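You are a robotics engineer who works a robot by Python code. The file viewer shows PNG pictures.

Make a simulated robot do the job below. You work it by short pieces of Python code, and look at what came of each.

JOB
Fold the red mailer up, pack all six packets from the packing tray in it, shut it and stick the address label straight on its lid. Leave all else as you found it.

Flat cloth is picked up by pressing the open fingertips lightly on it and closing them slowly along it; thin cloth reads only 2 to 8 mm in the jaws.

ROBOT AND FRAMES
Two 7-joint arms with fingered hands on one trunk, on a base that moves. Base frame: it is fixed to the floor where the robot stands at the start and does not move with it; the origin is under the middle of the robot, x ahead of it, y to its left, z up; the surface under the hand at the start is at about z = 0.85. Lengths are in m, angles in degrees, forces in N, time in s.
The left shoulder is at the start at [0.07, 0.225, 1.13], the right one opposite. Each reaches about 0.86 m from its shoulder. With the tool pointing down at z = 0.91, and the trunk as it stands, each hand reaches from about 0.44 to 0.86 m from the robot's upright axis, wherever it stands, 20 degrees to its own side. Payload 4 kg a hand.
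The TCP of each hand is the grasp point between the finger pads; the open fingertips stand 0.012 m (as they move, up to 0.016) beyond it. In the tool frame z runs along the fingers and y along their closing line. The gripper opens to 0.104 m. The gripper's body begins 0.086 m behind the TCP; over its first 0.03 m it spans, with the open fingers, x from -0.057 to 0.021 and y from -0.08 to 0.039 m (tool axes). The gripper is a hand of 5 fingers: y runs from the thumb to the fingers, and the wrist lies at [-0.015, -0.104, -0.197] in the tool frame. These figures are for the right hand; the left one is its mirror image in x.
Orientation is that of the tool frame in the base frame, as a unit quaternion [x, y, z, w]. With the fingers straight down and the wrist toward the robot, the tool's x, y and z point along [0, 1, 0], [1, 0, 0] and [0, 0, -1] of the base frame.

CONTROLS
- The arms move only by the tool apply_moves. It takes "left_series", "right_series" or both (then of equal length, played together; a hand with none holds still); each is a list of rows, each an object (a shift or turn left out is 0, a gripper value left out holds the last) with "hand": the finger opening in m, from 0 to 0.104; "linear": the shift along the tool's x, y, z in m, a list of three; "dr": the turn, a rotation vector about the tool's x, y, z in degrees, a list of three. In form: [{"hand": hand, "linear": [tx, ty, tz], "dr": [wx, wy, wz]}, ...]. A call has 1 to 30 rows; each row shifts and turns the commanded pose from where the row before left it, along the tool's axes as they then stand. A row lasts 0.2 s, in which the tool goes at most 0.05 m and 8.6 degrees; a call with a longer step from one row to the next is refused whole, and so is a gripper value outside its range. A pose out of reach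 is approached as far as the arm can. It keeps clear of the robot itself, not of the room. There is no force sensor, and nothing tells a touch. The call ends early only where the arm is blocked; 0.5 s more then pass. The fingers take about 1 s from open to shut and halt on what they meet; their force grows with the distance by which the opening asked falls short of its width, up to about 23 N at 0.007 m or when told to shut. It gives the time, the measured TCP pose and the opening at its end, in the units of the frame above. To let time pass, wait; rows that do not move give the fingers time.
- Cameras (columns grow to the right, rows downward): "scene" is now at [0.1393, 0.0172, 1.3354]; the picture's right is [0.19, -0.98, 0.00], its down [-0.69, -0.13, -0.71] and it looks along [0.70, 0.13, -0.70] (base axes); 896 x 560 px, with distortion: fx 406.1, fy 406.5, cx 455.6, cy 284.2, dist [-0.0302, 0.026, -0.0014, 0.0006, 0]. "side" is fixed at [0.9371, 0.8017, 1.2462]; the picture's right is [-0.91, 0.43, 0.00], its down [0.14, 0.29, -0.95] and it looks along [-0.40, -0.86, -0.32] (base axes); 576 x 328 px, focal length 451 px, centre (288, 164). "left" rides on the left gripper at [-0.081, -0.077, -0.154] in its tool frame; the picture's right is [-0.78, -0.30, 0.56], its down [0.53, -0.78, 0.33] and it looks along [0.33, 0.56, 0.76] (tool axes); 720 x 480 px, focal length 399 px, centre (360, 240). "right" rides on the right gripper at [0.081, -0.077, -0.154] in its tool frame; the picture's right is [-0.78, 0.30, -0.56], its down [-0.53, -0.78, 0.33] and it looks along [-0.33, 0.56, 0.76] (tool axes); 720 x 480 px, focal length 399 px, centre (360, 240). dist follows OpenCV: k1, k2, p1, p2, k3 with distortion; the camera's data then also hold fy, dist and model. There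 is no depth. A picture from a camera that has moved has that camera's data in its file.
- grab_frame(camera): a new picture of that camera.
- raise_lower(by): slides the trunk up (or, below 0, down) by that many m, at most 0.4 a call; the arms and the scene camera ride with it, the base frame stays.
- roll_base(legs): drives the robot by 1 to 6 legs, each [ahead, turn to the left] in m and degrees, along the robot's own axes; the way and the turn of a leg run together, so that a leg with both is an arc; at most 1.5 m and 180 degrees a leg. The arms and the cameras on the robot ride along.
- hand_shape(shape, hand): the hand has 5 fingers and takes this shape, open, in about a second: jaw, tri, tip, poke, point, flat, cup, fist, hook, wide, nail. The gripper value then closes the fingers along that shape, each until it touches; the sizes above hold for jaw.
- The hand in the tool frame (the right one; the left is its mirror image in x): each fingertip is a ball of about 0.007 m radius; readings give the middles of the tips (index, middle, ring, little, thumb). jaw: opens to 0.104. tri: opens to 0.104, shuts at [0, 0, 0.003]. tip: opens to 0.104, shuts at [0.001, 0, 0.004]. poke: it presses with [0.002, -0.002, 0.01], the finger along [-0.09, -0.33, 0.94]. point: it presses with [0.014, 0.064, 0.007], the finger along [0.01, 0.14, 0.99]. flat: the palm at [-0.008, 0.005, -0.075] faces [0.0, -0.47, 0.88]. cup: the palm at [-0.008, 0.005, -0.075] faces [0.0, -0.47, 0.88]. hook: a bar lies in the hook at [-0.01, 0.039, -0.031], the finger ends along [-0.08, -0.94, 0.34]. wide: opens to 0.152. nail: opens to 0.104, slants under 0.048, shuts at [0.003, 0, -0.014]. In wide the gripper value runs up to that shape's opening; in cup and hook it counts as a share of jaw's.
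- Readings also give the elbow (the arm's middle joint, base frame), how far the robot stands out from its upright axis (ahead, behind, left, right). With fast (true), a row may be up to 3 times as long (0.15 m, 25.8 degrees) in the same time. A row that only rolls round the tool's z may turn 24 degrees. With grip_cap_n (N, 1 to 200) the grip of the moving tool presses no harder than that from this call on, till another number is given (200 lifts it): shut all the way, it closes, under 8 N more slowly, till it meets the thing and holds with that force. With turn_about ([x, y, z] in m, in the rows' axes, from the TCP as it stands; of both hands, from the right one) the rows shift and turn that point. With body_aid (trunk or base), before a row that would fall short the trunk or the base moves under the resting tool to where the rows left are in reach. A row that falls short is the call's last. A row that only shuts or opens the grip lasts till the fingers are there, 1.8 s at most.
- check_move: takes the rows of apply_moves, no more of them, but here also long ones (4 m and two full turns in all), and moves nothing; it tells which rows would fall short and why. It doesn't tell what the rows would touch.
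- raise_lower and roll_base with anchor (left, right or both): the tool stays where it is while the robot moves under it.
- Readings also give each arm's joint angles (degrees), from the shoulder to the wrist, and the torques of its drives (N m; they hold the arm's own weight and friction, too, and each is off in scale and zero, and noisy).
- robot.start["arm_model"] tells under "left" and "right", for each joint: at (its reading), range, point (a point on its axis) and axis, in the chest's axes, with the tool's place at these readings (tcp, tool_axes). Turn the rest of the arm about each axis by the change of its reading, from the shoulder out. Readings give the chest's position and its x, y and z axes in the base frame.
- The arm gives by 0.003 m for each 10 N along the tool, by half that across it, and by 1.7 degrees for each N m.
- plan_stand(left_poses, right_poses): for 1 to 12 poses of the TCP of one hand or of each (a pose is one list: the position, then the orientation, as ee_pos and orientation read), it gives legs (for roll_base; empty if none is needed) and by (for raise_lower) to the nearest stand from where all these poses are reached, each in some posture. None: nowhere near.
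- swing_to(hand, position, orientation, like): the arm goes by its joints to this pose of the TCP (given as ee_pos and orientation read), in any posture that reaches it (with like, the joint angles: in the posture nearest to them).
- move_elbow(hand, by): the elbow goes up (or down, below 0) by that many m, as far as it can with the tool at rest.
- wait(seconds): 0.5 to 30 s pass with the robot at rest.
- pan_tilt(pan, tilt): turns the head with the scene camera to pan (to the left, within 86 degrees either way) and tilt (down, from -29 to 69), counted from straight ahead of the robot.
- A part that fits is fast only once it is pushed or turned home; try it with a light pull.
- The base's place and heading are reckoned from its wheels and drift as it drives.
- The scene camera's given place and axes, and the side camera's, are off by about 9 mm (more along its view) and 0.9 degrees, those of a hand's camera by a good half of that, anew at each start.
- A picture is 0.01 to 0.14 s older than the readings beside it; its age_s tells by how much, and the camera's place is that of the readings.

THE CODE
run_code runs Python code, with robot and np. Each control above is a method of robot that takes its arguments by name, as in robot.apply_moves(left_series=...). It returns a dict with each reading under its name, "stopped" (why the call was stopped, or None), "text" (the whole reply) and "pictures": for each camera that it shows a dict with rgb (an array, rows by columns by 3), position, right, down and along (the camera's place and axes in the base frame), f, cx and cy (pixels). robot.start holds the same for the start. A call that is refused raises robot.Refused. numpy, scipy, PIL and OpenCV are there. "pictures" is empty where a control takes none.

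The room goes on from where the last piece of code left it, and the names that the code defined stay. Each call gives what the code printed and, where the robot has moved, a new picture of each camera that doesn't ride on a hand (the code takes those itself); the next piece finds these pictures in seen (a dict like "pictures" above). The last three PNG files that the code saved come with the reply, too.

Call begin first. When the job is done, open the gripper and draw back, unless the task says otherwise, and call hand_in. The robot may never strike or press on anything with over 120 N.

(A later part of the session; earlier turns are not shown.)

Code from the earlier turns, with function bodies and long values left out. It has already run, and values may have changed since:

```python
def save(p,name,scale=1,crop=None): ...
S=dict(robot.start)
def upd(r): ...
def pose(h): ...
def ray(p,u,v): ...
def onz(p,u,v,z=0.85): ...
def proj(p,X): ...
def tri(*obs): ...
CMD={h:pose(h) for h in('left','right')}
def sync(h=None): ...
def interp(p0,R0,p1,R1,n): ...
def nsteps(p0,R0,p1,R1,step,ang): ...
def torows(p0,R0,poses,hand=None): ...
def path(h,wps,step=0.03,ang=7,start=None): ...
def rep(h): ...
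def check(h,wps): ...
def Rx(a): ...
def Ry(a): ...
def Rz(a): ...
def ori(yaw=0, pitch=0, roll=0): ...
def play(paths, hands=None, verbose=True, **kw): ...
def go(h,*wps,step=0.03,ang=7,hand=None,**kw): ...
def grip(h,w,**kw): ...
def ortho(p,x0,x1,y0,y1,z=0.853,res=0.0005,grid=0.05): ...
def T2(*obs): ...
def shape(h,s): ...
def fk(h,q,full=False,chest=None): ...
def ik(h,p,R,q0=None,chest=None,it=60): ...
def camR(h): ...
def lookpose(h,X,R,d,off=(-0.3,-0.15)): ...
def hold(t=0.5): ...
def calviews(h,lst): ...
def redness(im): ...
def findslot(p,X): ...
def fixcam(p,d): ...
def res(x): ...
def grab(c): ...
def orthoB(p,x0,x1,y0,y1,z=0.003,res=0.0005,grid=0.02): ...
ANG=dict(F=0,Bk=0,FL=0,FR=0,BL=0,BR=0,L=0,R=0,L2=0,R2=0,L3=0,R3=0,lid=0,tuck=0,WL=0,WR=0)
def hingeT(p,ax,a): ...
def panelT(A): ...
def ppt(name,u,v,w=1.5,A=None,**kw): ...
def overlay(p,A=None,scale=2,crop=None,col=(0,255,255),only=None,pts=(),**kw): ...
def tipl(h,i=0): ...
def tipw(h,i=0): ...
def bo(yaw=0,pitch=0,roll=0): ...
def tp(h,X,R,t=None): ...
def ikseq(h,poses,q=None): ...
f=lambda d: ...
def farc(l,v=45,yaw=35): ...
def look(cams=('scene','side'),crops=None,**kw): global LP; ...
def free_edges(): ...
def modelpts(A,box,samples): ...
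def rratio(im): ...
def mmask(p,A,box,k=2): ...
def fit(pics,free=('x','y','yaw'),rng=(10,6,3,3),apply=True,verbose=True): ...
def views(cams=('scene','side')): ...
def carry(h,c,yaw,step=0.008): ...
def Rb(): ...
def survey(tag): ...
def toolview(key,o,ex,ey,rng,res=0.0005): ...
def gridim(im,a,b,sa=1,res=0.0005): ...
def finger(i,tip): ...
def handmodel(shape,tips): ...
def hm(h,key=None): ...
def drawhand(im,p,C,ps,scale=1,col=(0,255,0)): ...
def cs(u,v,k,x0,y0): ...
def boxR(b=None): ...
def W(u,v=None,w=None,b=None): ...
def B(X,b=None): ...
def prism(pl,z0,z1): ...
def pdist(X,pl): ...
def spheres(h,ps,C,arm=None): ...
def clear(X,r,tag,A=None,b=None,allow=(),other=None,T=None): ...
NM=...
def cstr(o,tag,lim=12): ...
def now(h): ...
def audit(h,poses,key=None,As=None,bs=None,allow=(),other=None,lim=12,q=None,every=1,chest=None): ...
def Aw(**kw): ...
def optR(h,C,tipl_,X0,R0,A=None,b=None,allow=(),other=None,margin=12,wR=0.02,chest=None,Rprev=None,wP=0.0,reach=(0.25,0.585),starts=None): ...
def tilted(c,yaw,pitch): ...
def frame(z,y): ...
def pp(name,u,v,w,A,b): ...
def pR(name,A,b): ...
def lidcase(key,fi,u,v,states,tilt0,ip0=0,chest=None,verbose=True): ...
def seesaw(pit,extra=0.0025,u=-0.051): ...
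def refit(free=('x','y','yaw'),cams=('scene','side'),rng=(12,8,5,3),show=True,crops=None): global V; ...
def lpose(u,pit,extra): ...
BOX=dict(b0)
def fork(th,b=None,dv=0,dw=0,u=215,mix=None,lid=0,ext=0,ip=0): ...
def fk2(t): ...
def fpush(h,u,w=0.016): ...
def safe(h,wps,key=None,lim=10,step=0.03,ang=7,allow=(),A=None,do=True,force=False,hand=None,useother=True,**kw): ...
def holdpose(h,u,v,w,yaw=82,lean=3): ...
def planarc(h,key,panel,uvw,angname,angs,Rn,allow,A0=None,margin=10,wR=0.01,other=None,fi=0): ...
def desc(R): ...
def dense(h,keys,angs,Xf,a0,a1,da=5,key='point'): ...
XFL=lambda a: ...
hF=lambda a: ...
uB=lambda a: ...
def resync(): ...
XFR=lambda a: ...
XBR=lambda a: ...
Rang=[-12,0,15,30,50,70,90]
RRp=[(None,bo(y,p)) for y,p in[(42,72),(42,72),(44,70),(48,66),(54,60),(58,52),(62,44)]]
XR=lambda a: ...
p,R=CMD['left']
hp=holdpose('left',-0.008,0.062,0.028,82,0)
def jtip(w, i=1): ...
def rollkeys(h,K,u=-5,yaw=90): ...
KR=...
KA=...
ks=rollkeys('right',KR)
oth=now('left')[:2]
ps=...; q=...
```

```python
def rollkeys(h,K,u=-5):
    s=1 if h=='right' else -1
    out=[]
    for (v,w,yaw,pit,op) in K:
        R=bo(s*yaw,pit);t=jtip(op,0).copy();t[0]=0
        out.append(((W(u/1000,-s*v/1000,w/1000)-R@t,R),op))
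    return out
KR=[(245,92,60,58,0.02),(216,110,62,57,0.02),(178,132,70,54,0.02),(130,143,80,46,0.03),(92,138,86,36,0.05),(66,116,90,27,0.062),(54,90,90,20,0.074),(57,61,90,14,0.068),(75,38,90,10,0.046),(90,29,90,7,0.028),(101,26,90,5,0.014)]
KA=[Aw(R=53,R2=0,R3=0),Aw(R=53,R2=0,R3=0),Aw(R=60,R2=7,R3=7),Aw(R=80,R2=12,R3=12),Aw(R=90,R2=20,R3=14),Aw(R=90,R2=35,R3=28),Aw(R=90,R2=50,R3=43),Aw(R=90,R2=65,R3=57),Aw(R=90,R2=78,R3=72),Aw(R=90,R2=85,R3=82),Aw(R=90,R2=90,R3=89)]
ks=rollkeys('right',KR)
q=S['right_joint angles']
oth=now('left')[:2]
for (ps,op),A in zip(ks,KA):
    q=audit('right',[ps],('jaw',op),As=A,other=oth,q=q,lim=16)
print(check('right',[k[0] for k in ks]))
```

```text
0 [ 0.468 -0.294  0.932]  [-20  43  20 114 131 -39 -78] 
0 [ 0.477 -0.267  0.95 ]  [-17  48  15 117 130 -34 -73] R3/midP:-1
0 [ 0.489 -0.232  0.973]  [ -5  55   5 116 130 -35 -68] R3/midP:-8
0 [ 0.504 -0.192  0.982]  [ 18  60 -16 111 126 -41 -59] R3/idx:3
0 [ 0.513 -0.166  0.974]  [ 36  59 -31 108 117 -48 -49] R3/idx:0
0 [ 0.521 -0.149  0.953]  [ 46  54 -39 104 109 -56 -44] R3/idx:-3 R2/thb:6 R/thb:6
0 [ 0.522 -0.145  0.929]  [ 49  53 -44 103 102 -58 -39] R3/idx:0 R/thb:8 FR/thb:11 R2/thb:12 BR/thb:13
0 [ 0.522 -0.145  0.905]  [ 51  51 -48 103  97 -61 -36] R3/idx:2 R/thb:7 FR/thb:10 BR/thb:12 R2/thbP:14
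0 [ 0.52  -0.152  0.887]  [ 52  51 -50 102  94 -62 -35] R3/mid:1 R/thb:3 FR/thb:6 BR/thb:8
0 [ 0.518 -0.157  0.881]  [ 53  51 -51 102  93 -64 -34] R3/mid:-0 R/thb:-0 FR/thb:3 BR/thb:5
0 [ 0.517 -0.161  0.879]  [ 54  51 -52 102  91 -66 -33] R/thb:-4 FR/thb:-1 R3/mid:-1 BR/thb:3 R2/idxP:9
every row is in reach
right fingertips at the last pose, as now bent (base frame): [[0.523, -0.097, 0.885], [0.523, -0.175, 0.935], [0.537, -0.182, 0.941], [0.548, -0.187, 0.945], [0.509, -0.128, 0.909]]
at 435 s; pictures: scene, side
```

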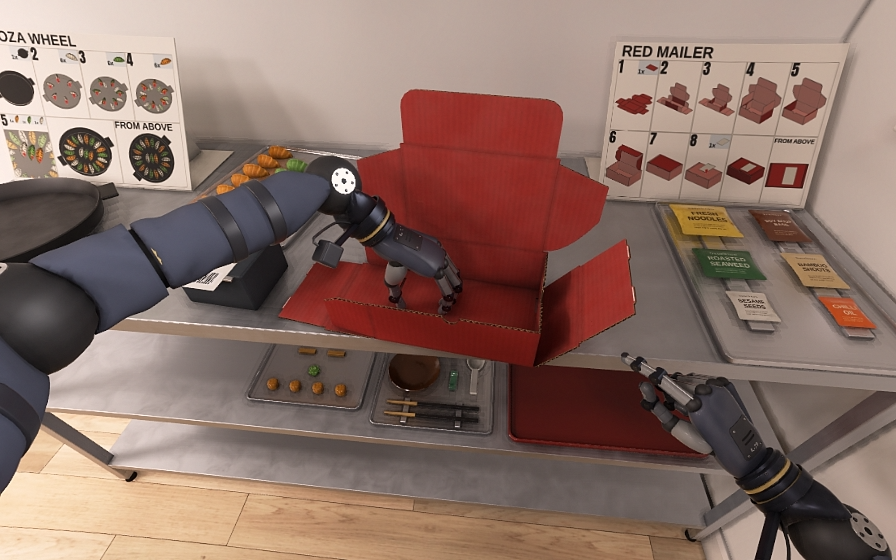

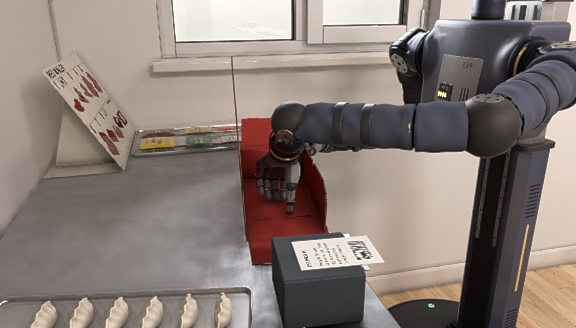

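```python
KR=[(245,92,60,58,0.02),(216,110,62,58,0.02),(178,133,70,56,0.02),(130,143,80,46,0.03),(92,138,86,36,0.05),(66,116,90,27,0.062),(54,90,90,20,0.070),(57,61,90,14,0.064),(75,38,90,10,0.044),(90,29,90,7,0.028),(101,26,90,5,0.016)]
ks=rollkeys('right',KR)
p,R=CMD['right']
pre=(ks[0][0][0]+boxR()@np.array([-0.035,-0.035,0.01]),ks[0][0][1])
safe('right',[(p+[-0.01,-0.01,0.07],R),pre],'point',lim=8)
shape('right','jaw');grip('right',0.02)
sync('right')
safe('right',[ks[0][0]],('jaw',0.02),lim=5,step=0.02)
go('right',ks[1][0],ks[2][0],step=0.01,ang=4)
go('right',ks[3][0],step=0.01,ang=4,hand=0.03)
ANG.update(R=80,R2=12,R3=12)
V=views(('scene','side','right'))
save(V[0],'a.png',3,(380,120,740,400)); save(V[1],'b.png',4,(180,60,400,240)); save(V[2],'c.png',1.3)
```

```text
right clear:  
right at [ 0.4237 -0.3159  0.9448] err [0.0003 0.0009 0.0026] ang 0.2 w 0.0962 q [-30.0, 41.4, 31.4, 118.0, 135.2, -44.0, -78.9]
right w 0.0208
right clear:  
right at [ 0.4677 -0.2936  0.9284] err [ 0.0002  0.0008 -0.0038] ang 0.0 w 0.0201 q [-20.6, 43.8, 19.4, 114.1, 133.1, -38.3, -80.3]
right at [ 0.4878 -0.2305  0.9711] err [-0.0016  0.0017 -0.0024] ang 0.2 w 0.0202 q [-5.7, 53.7, 5.1, 115.4, 132.5, -35.2, -71.4]
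right at [ 0.5031 -0.1918  0.98  ] err [-0.0005  0.0003 -0.0018] ang 0.3 w 0.0297 q [17.3, 60.1, -14.9, 111.8, 125.4, -40.6, -58.4]
at 445 s; pictures: scene, side, a.png, b.png, c.png
```

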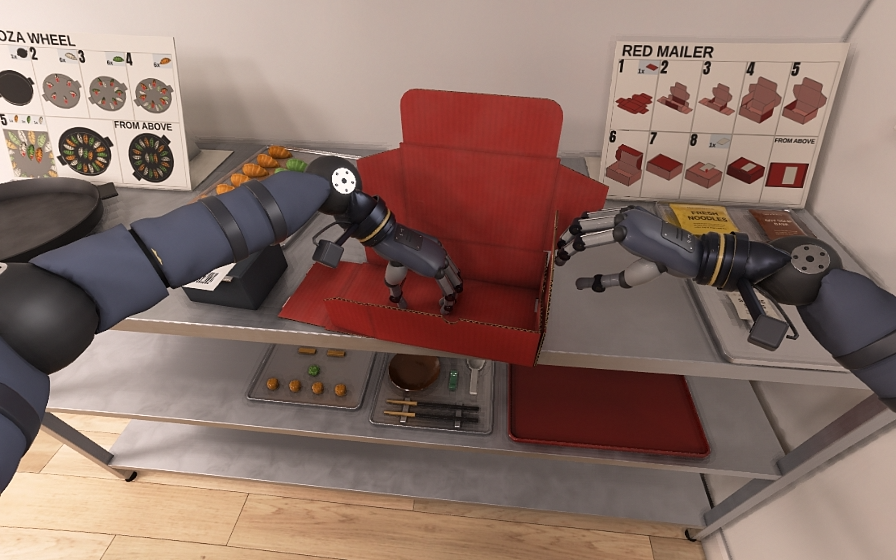

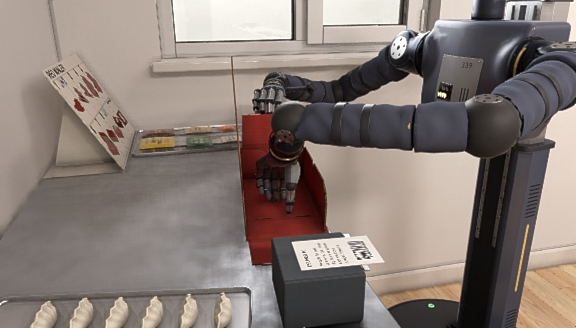

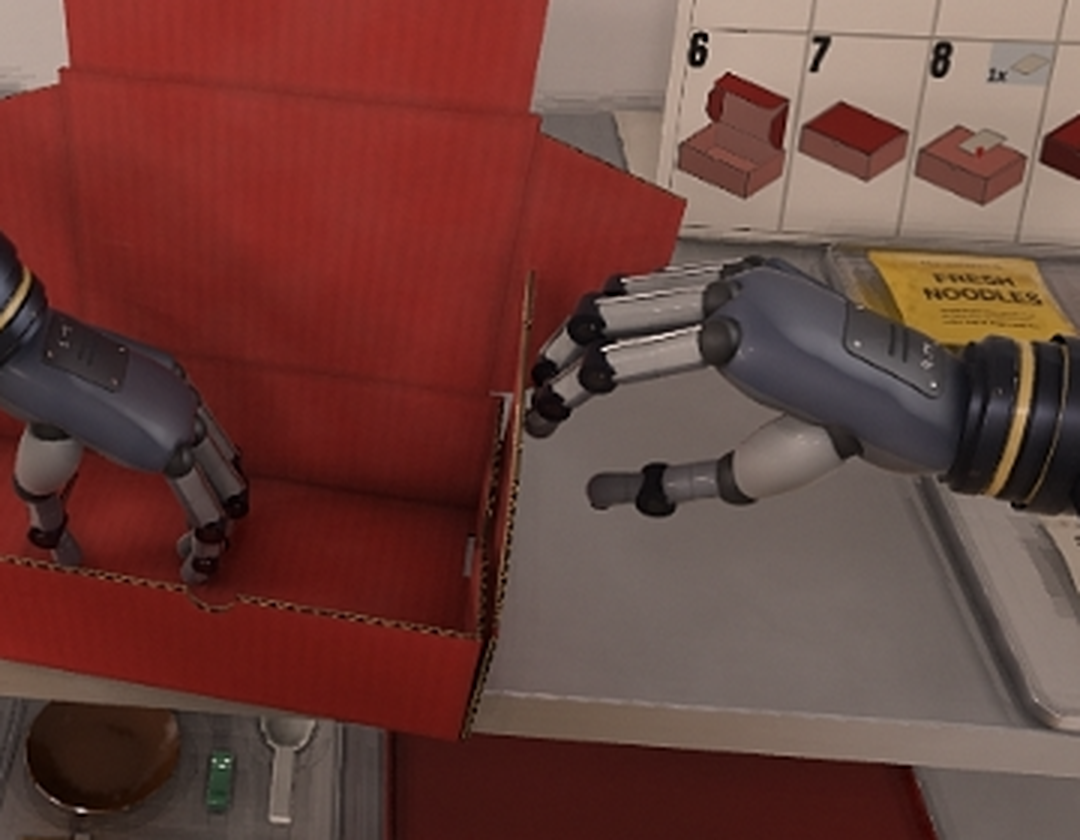

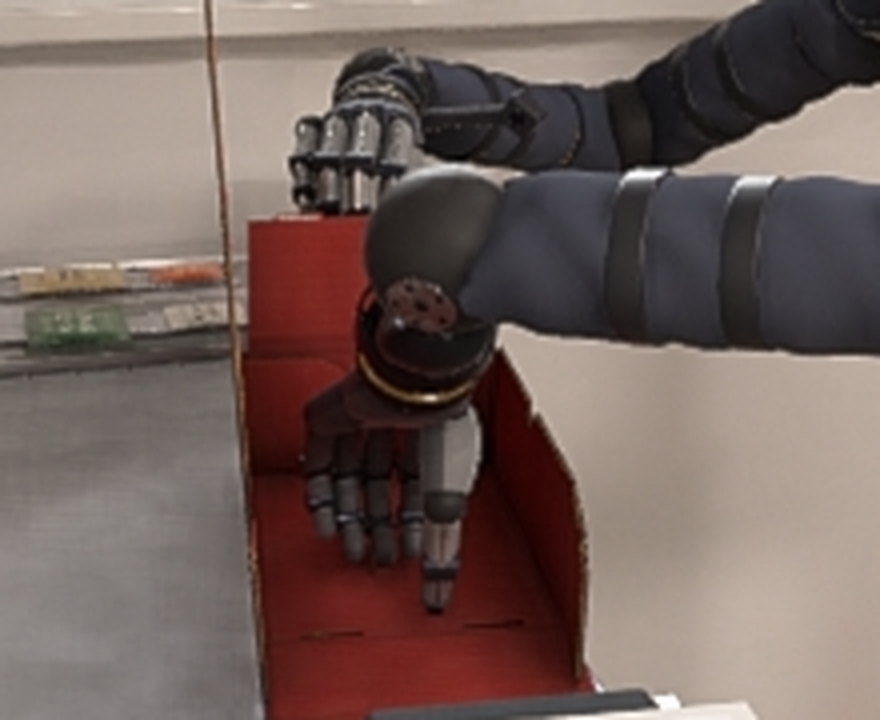

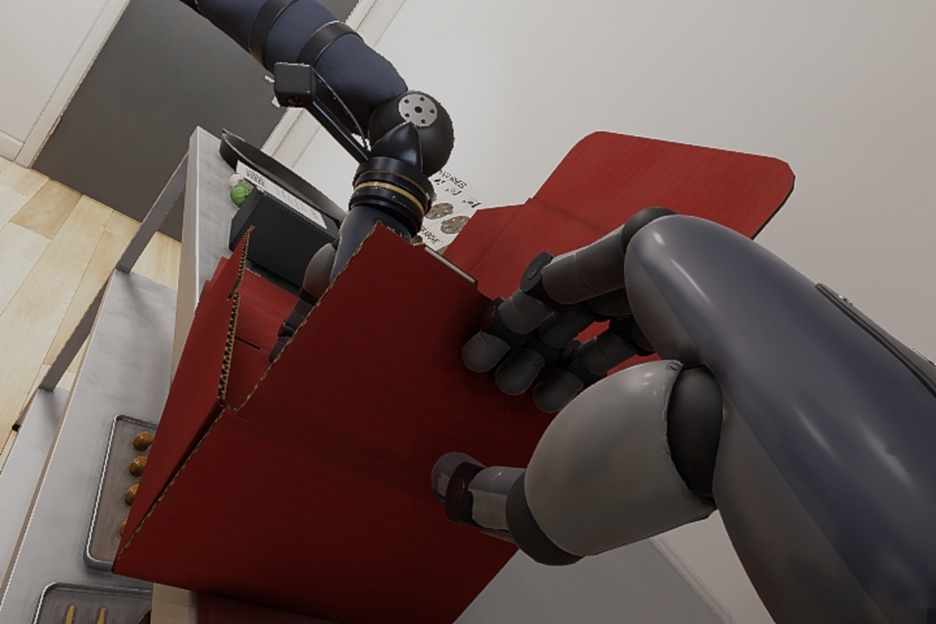

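```python
go('right',ks[4][0],step=0.008,ang=3,hand=0.05)
go('right',ks[5][0],step=0.008,ang=3,hand=0.062)
go('right',ks[6][0],step=0.008,ang=3,hand=0.070)
ANG.update(R=90,R2=50,R3=43)
print([ (B(tipw('right',i))*1000).round(1) for i in range(5)])
V=views(('scene','side','right'))
save(V[0],'a.png',4,(420,160,680,390)); save(V[1],'b.png',4,(180,60,400,240)); save(V[2],'c.png',1.3)
```

```text
right at [ 0.512  -0.1653  0.9702] err [-0.0011  0.0008 -0.0033] ang 0.3 w 0.0523 q [34.4, 57.9, -29.1, 107.8, 116.2, -48.6, -49.1]
right at [ 0.519  -0.1479  0.9506] err [-0.0016  0.0012 -0.0023] ang 0.3 w 0.0623 q [43.7, 53.2, -37.1, 104.1, 108.0, -56.4, -43.8]
right at [ 0.5211 -0.1402  0.9277] err [-0.0015  0.0026 -0.0019] ang 0.2 w 0.0712 q [47.6, 51.1, -42.3, 103.5, 100.4, -59.3, -38.3]
[array([-13.1, -50.2,  88.1]), array([  3.6, -48.2,  88.5]), array([ 21. , -52.1,  91.3]), array([ 35.8, -54.6, 104.6]), array([  -6.5, -130.5,   59.9])]
at 449 s; pictures: scene, side, a.png, b.png, c.png
```

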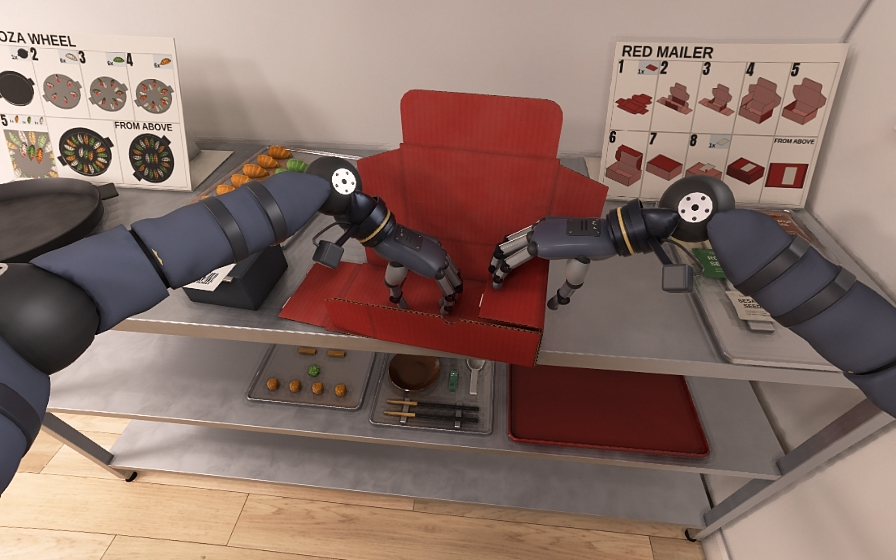

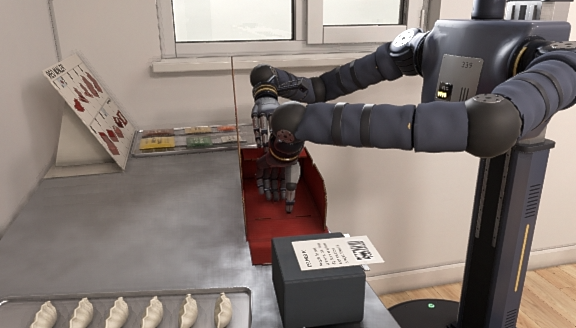

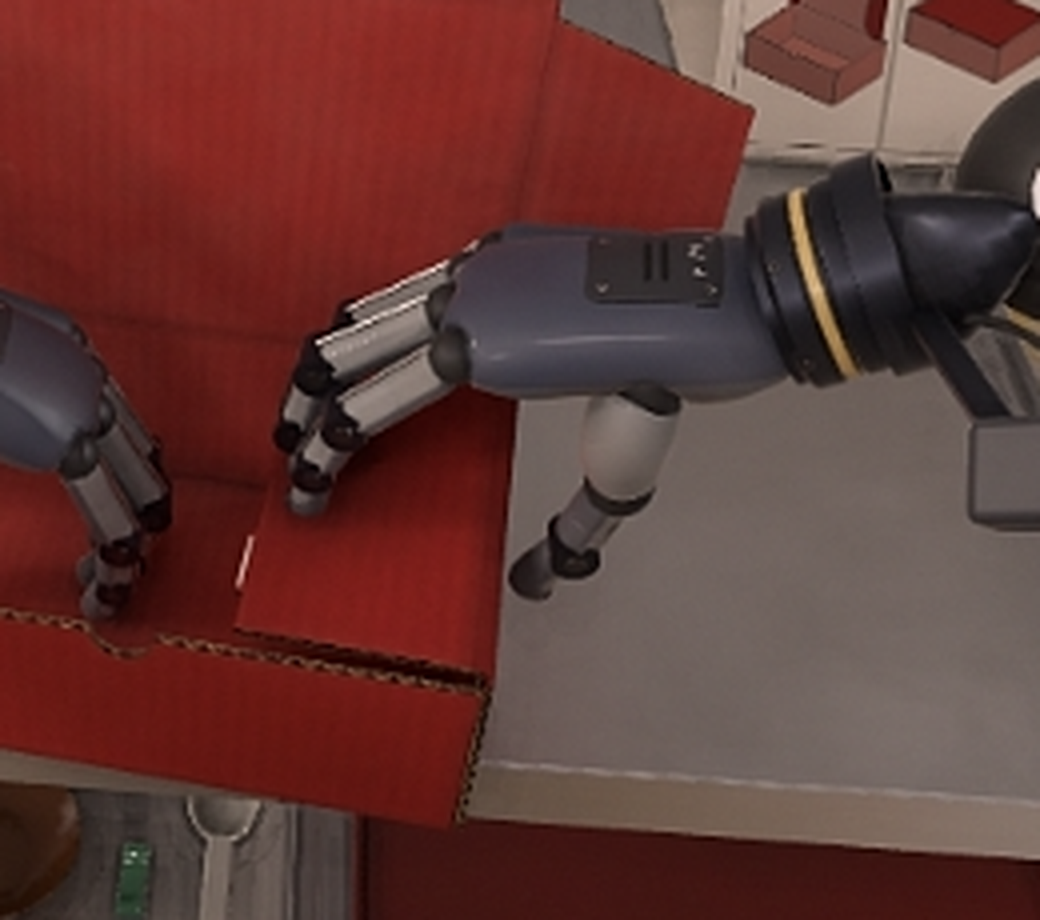

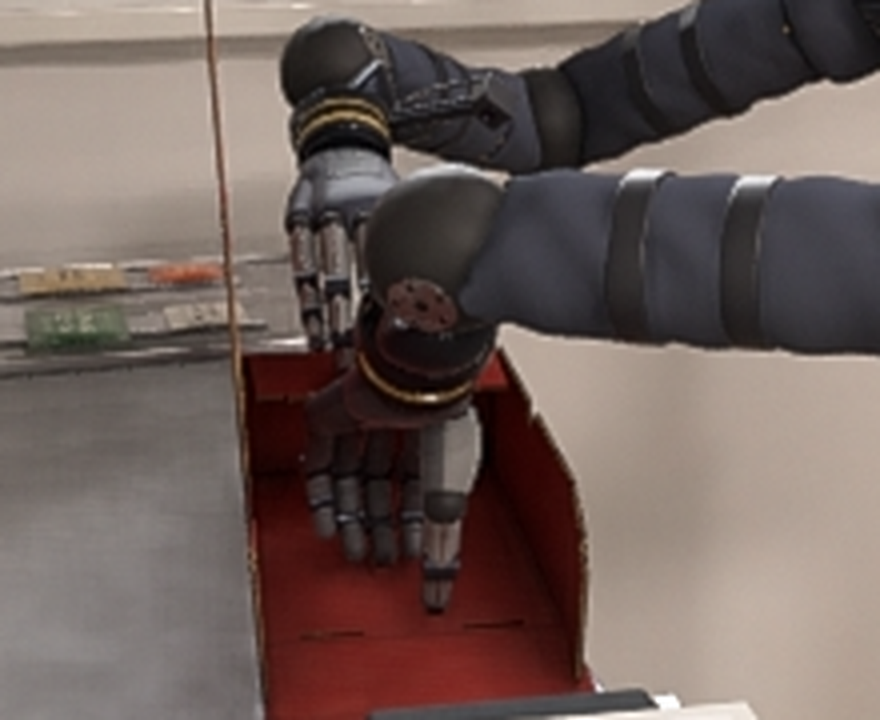

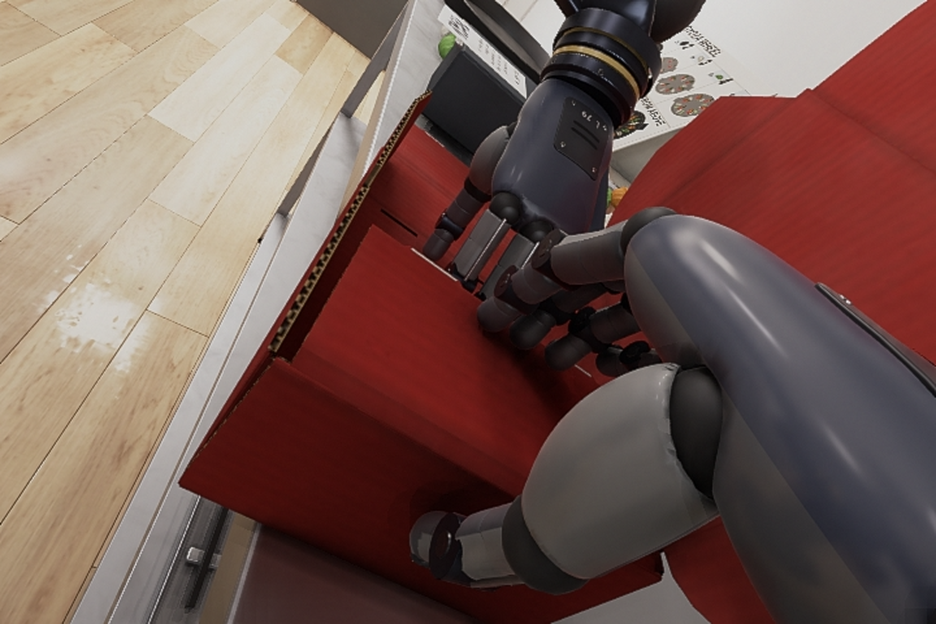

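```python
KR2=[(62,61,90,14,0.060),(79,39,90,10,0.040),(93,30,90,7,0.024)]
k2=rollkeys('right',KR2)
def goh(h,ps,op0,op1,step=0.006,ang=3,**kw):
    P=path(h,[ps],step,ang,start=CMD[h]);n=len(P)
    m=max(1,min(n,int(abs(op1-op0)/0.0035)))
    hs=[op0+(op1-op0)*np.ceil((i+1)*m/n-1e-9)/m for i in range(n)]
    return play({h:P},{h:[float(x) for x in hs]},**kw)
op=0.070
for ps,o in k2:
    goh('right',ps,op,o);op=o
    print([ (B(tipw('right',i))*1000).round(1) for i in (0,1,2,4)])
V=views(('scene','side','right','left'))
save(V[0],'a.png',4,(420,190,680,390)); save(V[3],'b.png',1.3); save(V[2],'c.png',1.3)
```

```text
right at [ 0.5203 -0.1459  0.906 ] err [-0.0012  0.0005 -0.0002] ang 0.4 w 0.0478 q [49.1, 50.5, -45.3, 103.1, 95.8, -61.8, -35.6]
[array([-11.9, -68.3,  60. ]), array([  4.5, -64.3,  60.4]), array([ 21.5, -69. ,  62. ]), array([  -6.1, -126. ,   46.9])]
right at [ 0.518  -0.1509  0.888 ] err [-0.0013  0.002  -0.0007] ang 0.4 w 0.0407 q [49.7, 50.0, -47.3, 102.5, 93.2, -63.7, -34.8]
[array([-13.3, -75.6,  38.7]), array([  4.1, -72.5,  40.5]), array([ 21.5, -75.7,  42.9]), array([  -7. , -125.8,   31.2])]
right at [ 0.5174 -0.1577  0.8828] err [-0.0002  0.0006  0.0007] ang 0.3 w 0.0306 q [50.9, 49.9, -48.6, 102.3, 91.4, -65.7, -33.5]
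[array([-11.4, -88.7,  32.6]), array([  5.7, -88.2,  32.5]), array([ 22.6, -85.4,  36.5]), array([  -5.7, -124.6,   29.9])]
at 452 s; pictures: scene, side, a.png, b.png, c.png
```

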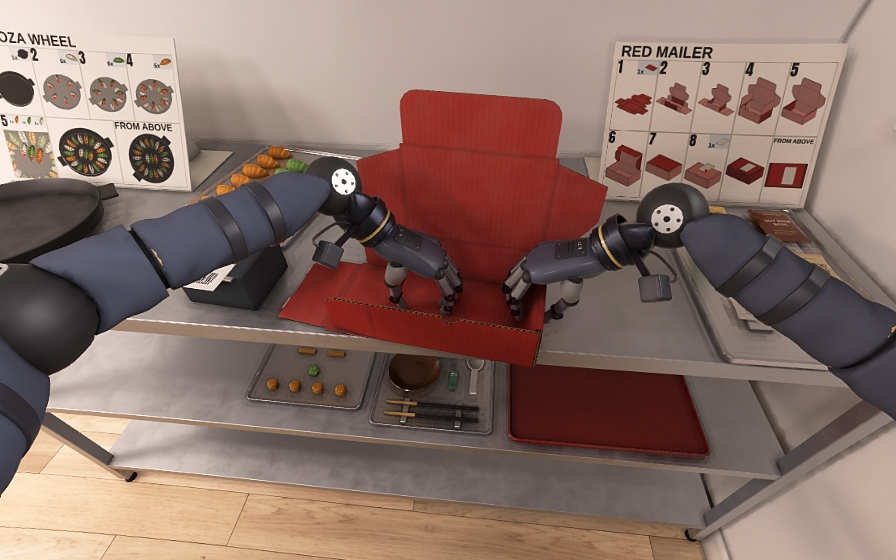

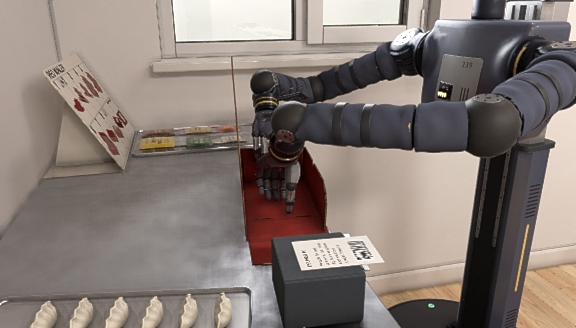

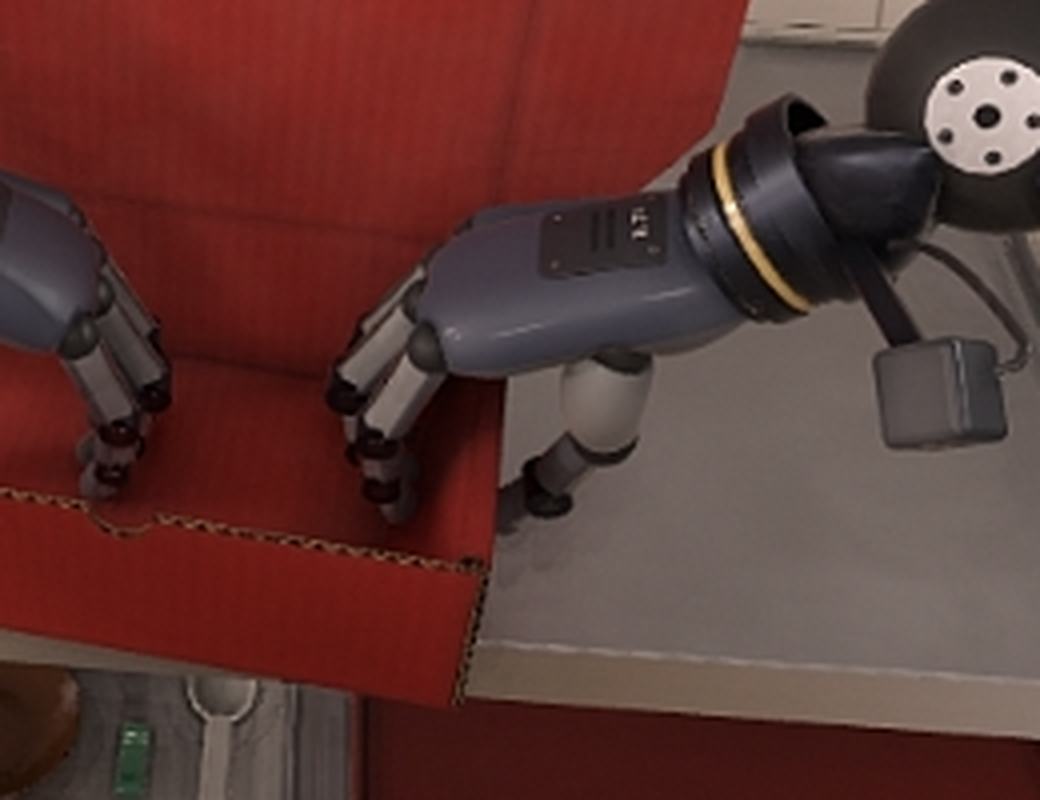

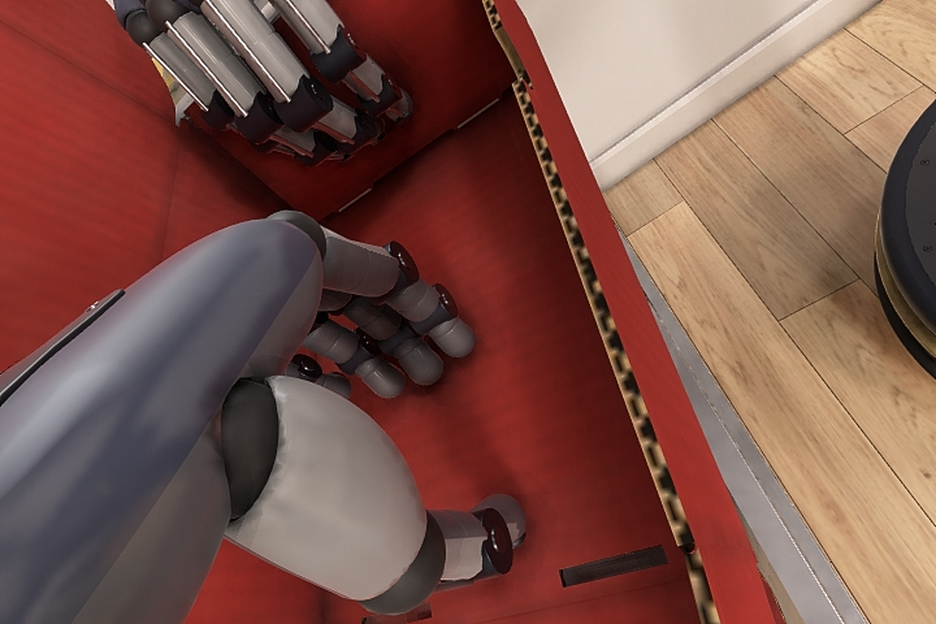

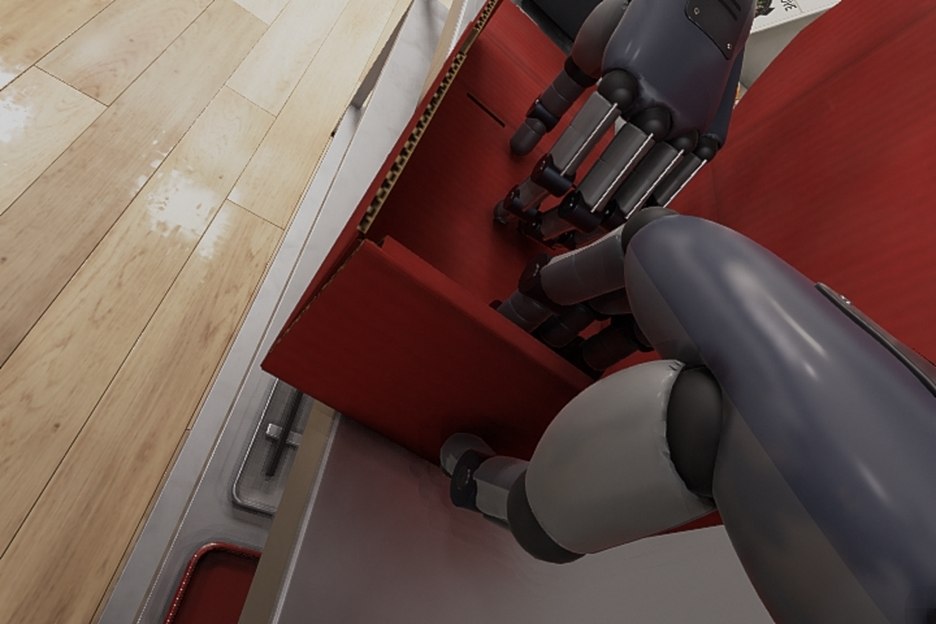

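```python
print(B(CMD['right'][0])*1000)
go('right',(W(-0.005,-0.1135,0.029),bo(90,4)),step=0.003,ang=2,hand=0.0)
hold(0.8)
rep('right')
print([ (B(tipw('right',i))*1000).round(1) for i in (0,1,2,4)])
V=views(('scene','side','right','left'))
save(V[0],'a.png',4,(420,190,680,390)); save(V[3],'b.png',3,(130,0,450,220)); save(V[2],'c.png',1.3)
```

```text
[  -5.     -109.7324   32.1461]
right at [ 0.5159 -0.1587  0.8823] err [-0.0005  0.0032  0.0033] ang 0.8 w 0.0257 q [52.5, 49.4, -49.8, 102.5, 89.6, -67.8, -31.7]
right at [ 0.5156 -0.1586  0.882 ] err [-0.0008  0.0033  0.003 ] ang 0.7 w 0.0241 q [52.5, 49.4, -49.7, 102.5, 89.6, -67.8, -31.7]
[array([-13.9, -91.4,  29.5]), array([  3.6, -90.4,  30.9]), array([ 20.8, -91.1,  33.5]), array([  -6.2, -125.1,   29.1])]
at 454 s; pictures: scene, side, a.png, b.png, c.png
```

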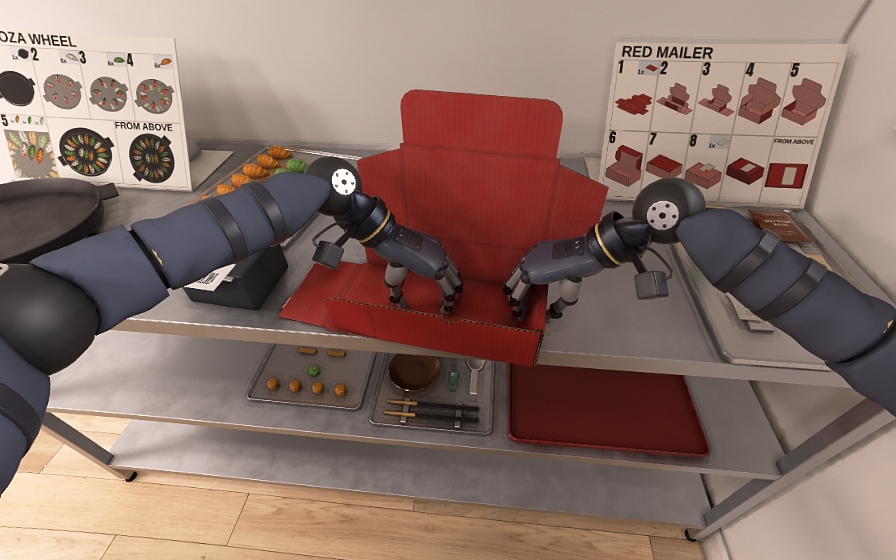

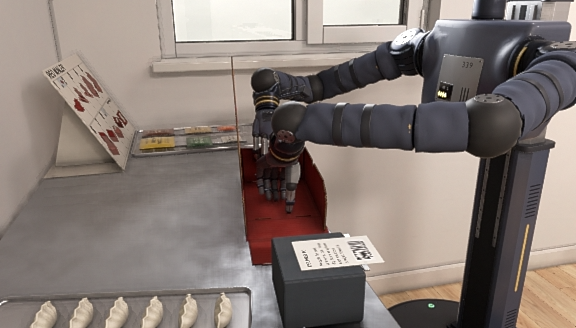

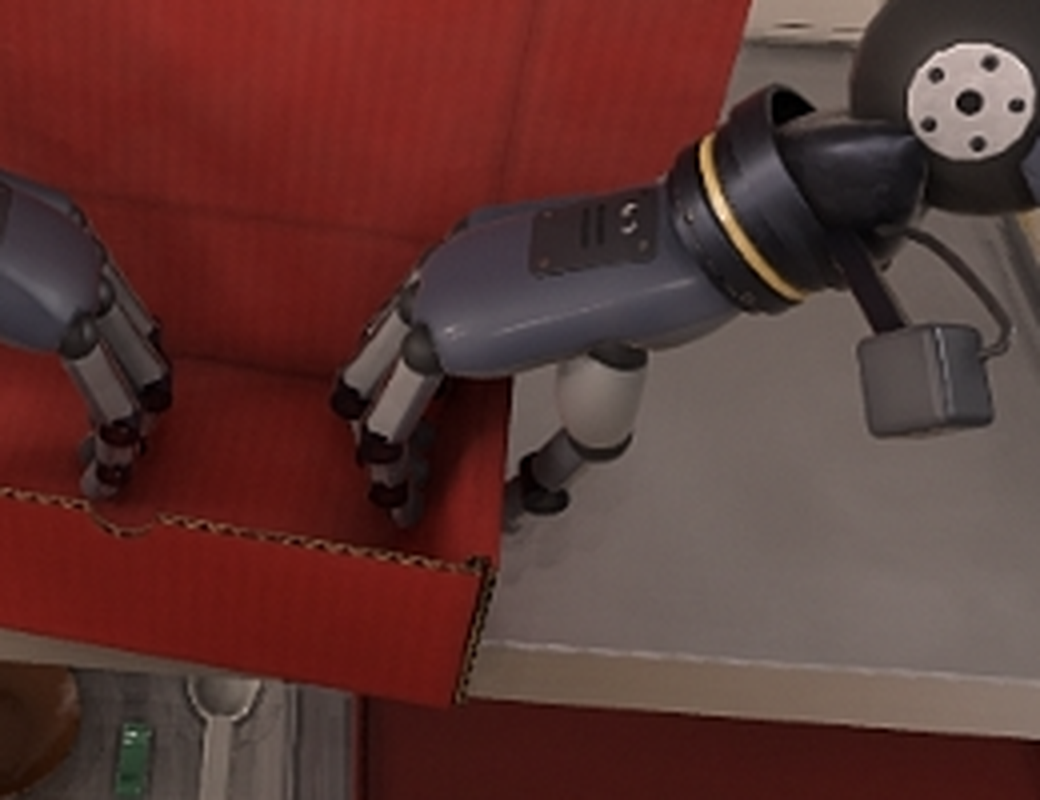

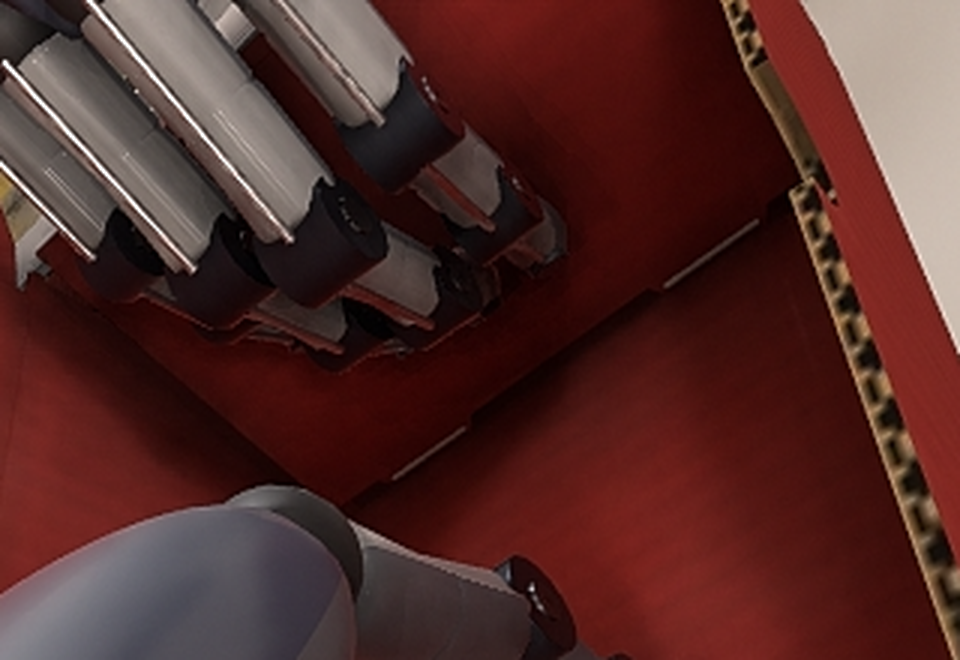

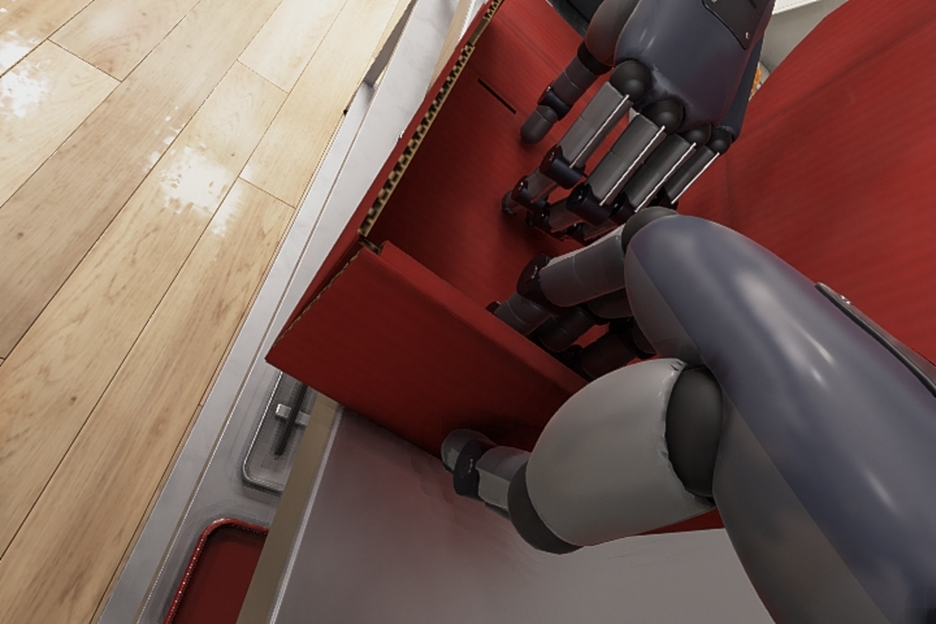

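```python
print([k for k in S.keys()])
print(S['text'][:1500])
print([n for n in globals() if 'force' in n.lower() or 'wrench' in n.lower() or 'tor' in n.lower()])
save(V[2],'a.png',5,(200,130,400,290)); save(V[0],'b.png',10,(490,270,580,375));save(V[3],'c.png',6,(240,50,420,190))
```

```text
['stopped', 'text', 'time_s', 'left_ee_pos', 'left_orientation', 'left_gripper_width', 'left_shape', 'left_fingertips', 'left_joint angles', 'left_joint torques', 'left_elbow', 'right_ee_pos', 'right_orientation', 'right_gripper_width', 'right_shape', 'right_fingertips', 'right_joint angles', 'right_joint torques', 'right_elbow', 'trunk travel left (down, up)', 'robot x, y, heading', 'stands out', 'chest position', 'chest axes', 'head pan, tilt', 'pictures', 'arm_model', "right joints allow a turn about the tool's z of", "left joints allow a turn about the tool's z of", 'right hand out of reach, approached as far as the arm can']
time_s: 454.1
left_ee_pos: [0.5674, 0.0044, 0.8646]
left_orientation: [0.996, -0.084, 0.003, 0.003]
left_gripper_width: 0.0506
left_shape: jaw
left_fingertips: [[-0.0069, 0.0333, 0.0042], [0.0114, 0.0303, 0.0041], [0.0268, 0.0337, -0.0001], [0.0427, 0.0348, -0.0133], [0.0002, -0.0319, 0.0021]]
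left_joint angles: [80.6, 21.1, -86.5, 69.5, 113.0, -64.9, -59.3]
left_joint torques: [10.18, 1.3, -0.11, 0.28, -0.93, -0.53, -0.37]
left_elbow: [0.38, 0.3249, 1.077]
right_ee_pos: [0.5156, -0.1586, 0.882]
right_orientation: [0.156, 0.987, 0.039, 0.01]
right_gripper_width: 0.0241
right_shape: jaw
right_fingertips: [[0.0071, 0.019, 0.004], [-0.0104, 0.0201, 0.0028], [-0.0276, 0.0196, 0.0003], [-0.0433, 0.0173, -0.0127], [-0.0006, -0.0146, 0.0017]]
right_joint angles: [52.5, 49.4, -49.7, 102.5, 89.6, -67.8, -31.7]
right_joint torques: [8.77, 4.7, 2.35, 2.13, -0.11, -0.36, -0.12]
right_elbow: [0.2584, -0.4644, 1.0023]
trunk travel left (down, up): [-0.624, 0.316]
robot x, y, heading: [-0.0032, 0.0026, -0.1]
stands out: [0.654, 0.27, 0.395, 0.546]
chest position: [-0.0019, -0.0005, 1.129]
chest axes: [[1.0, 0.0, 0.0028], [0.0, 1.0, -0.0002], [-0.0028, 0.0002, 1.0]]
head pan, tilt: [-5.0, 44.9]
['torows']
at 454 s; pictures: a.png, b.png, c.png
```

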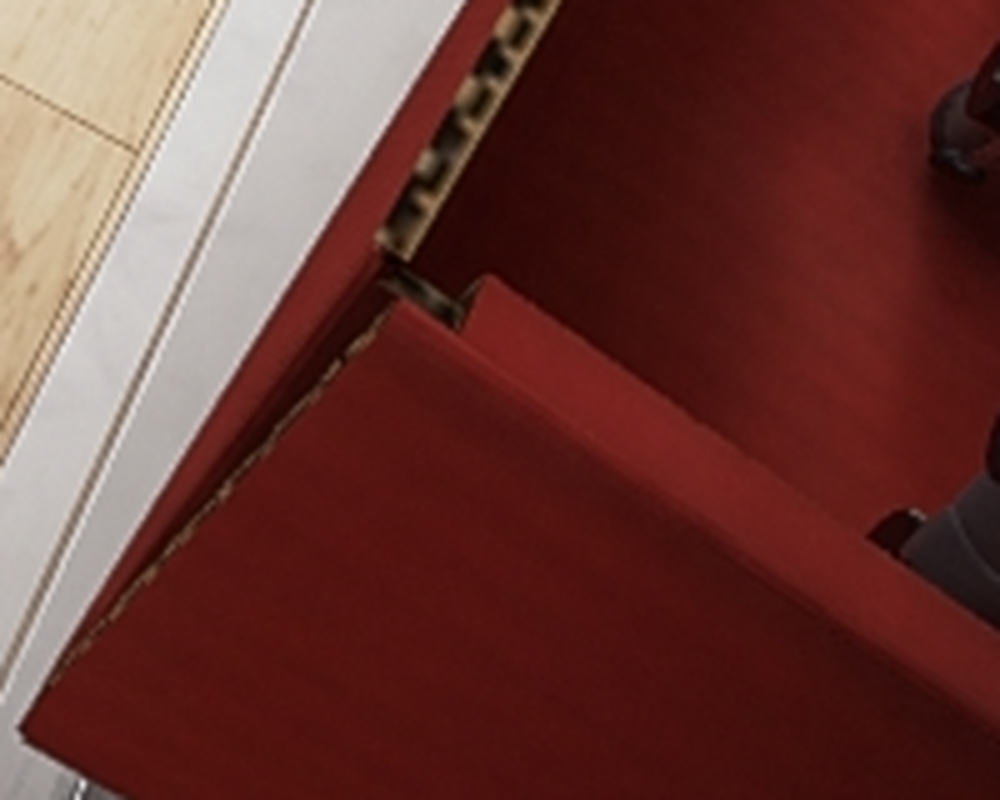

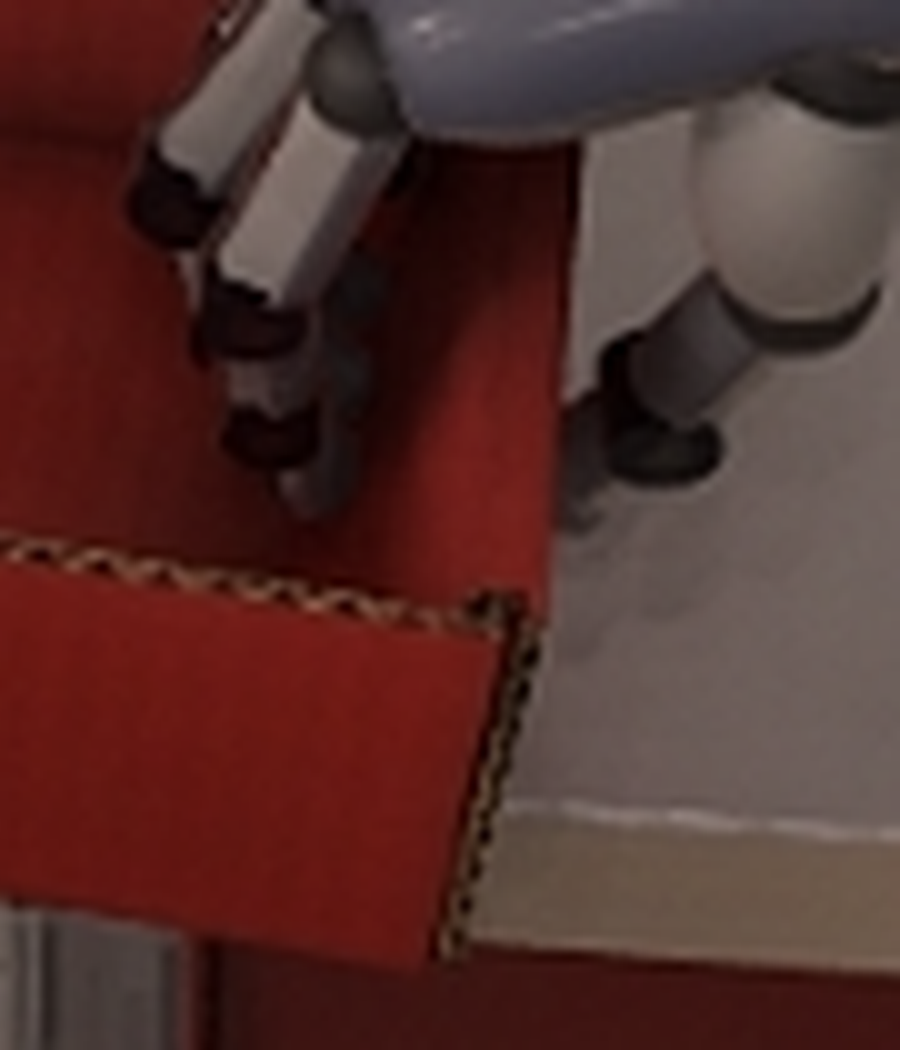

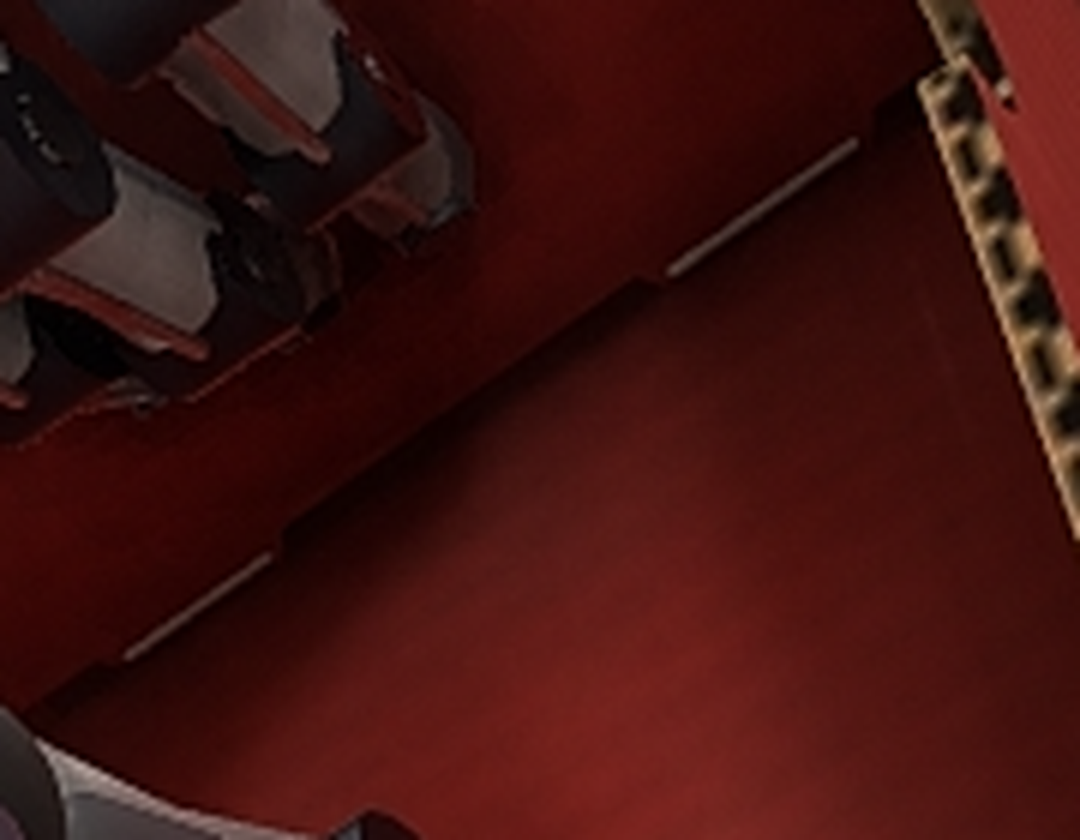

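```python
def st(h='right'):
    p,R=pose(h);e=boxR().T@(p-CMD[h][0])*1000
    print('TCP',(B(p)*1000).round(1),'err',e.round(1),'w %.4f'%S[h+'_gripper_width'],[ (B(tipw(h,i))*1000).round(1).tolist() for i in (0,1,4)])
hold(1.5);st()
for w in (0.032,0.034,0.036):
    play({'right':[(W(-0.005,-0.1125,w),bo(90,4))]*3},{'right':0.0},verbose=False);st()
V=views(('scene','side','right','left'))
save(V[0],'a.png',4,(420,190,680,390)); save(V[3],'b.png',3,(130,0,450,220)); save(V[2],'c.png',1.3)
```

```text
TCP [  -6.8 -110.7   32. ] err [-1.8  2.8  3. ] w 0.0240 [[-13.9, -91.4, 29.5], [3.6, -90.4, 30.9], [-6.2, -125.1, 29.1]]
TCP [  -6.9 -110.8   32.3] err [-1.9  1.7  0.3] w 0.0237 [[-13.9, -91.5, 29.8], [3.6, -90.5, 31.1], [-6.3, -125.2, 29.5]]
TCP [  -7.2 -110.6   32.5] err [-2.2  1.9 -1.5] w 0.0234 [[-11.7, -91.7, 29.8], [3.2, -90.4, 31.5], [-6.6, -125.0, 29.7]]
TCP [  -7.1 -111.    33.7] err [-2.1  1.5 -2.3] w 0.0208 [[-11.9, -92.8, 31.4], [1.8, -91.1, 31.8], [-6.5, -125.4, 30.9]]
at 459 s; pictures: scene, side, a.png, b.png, c.png
```

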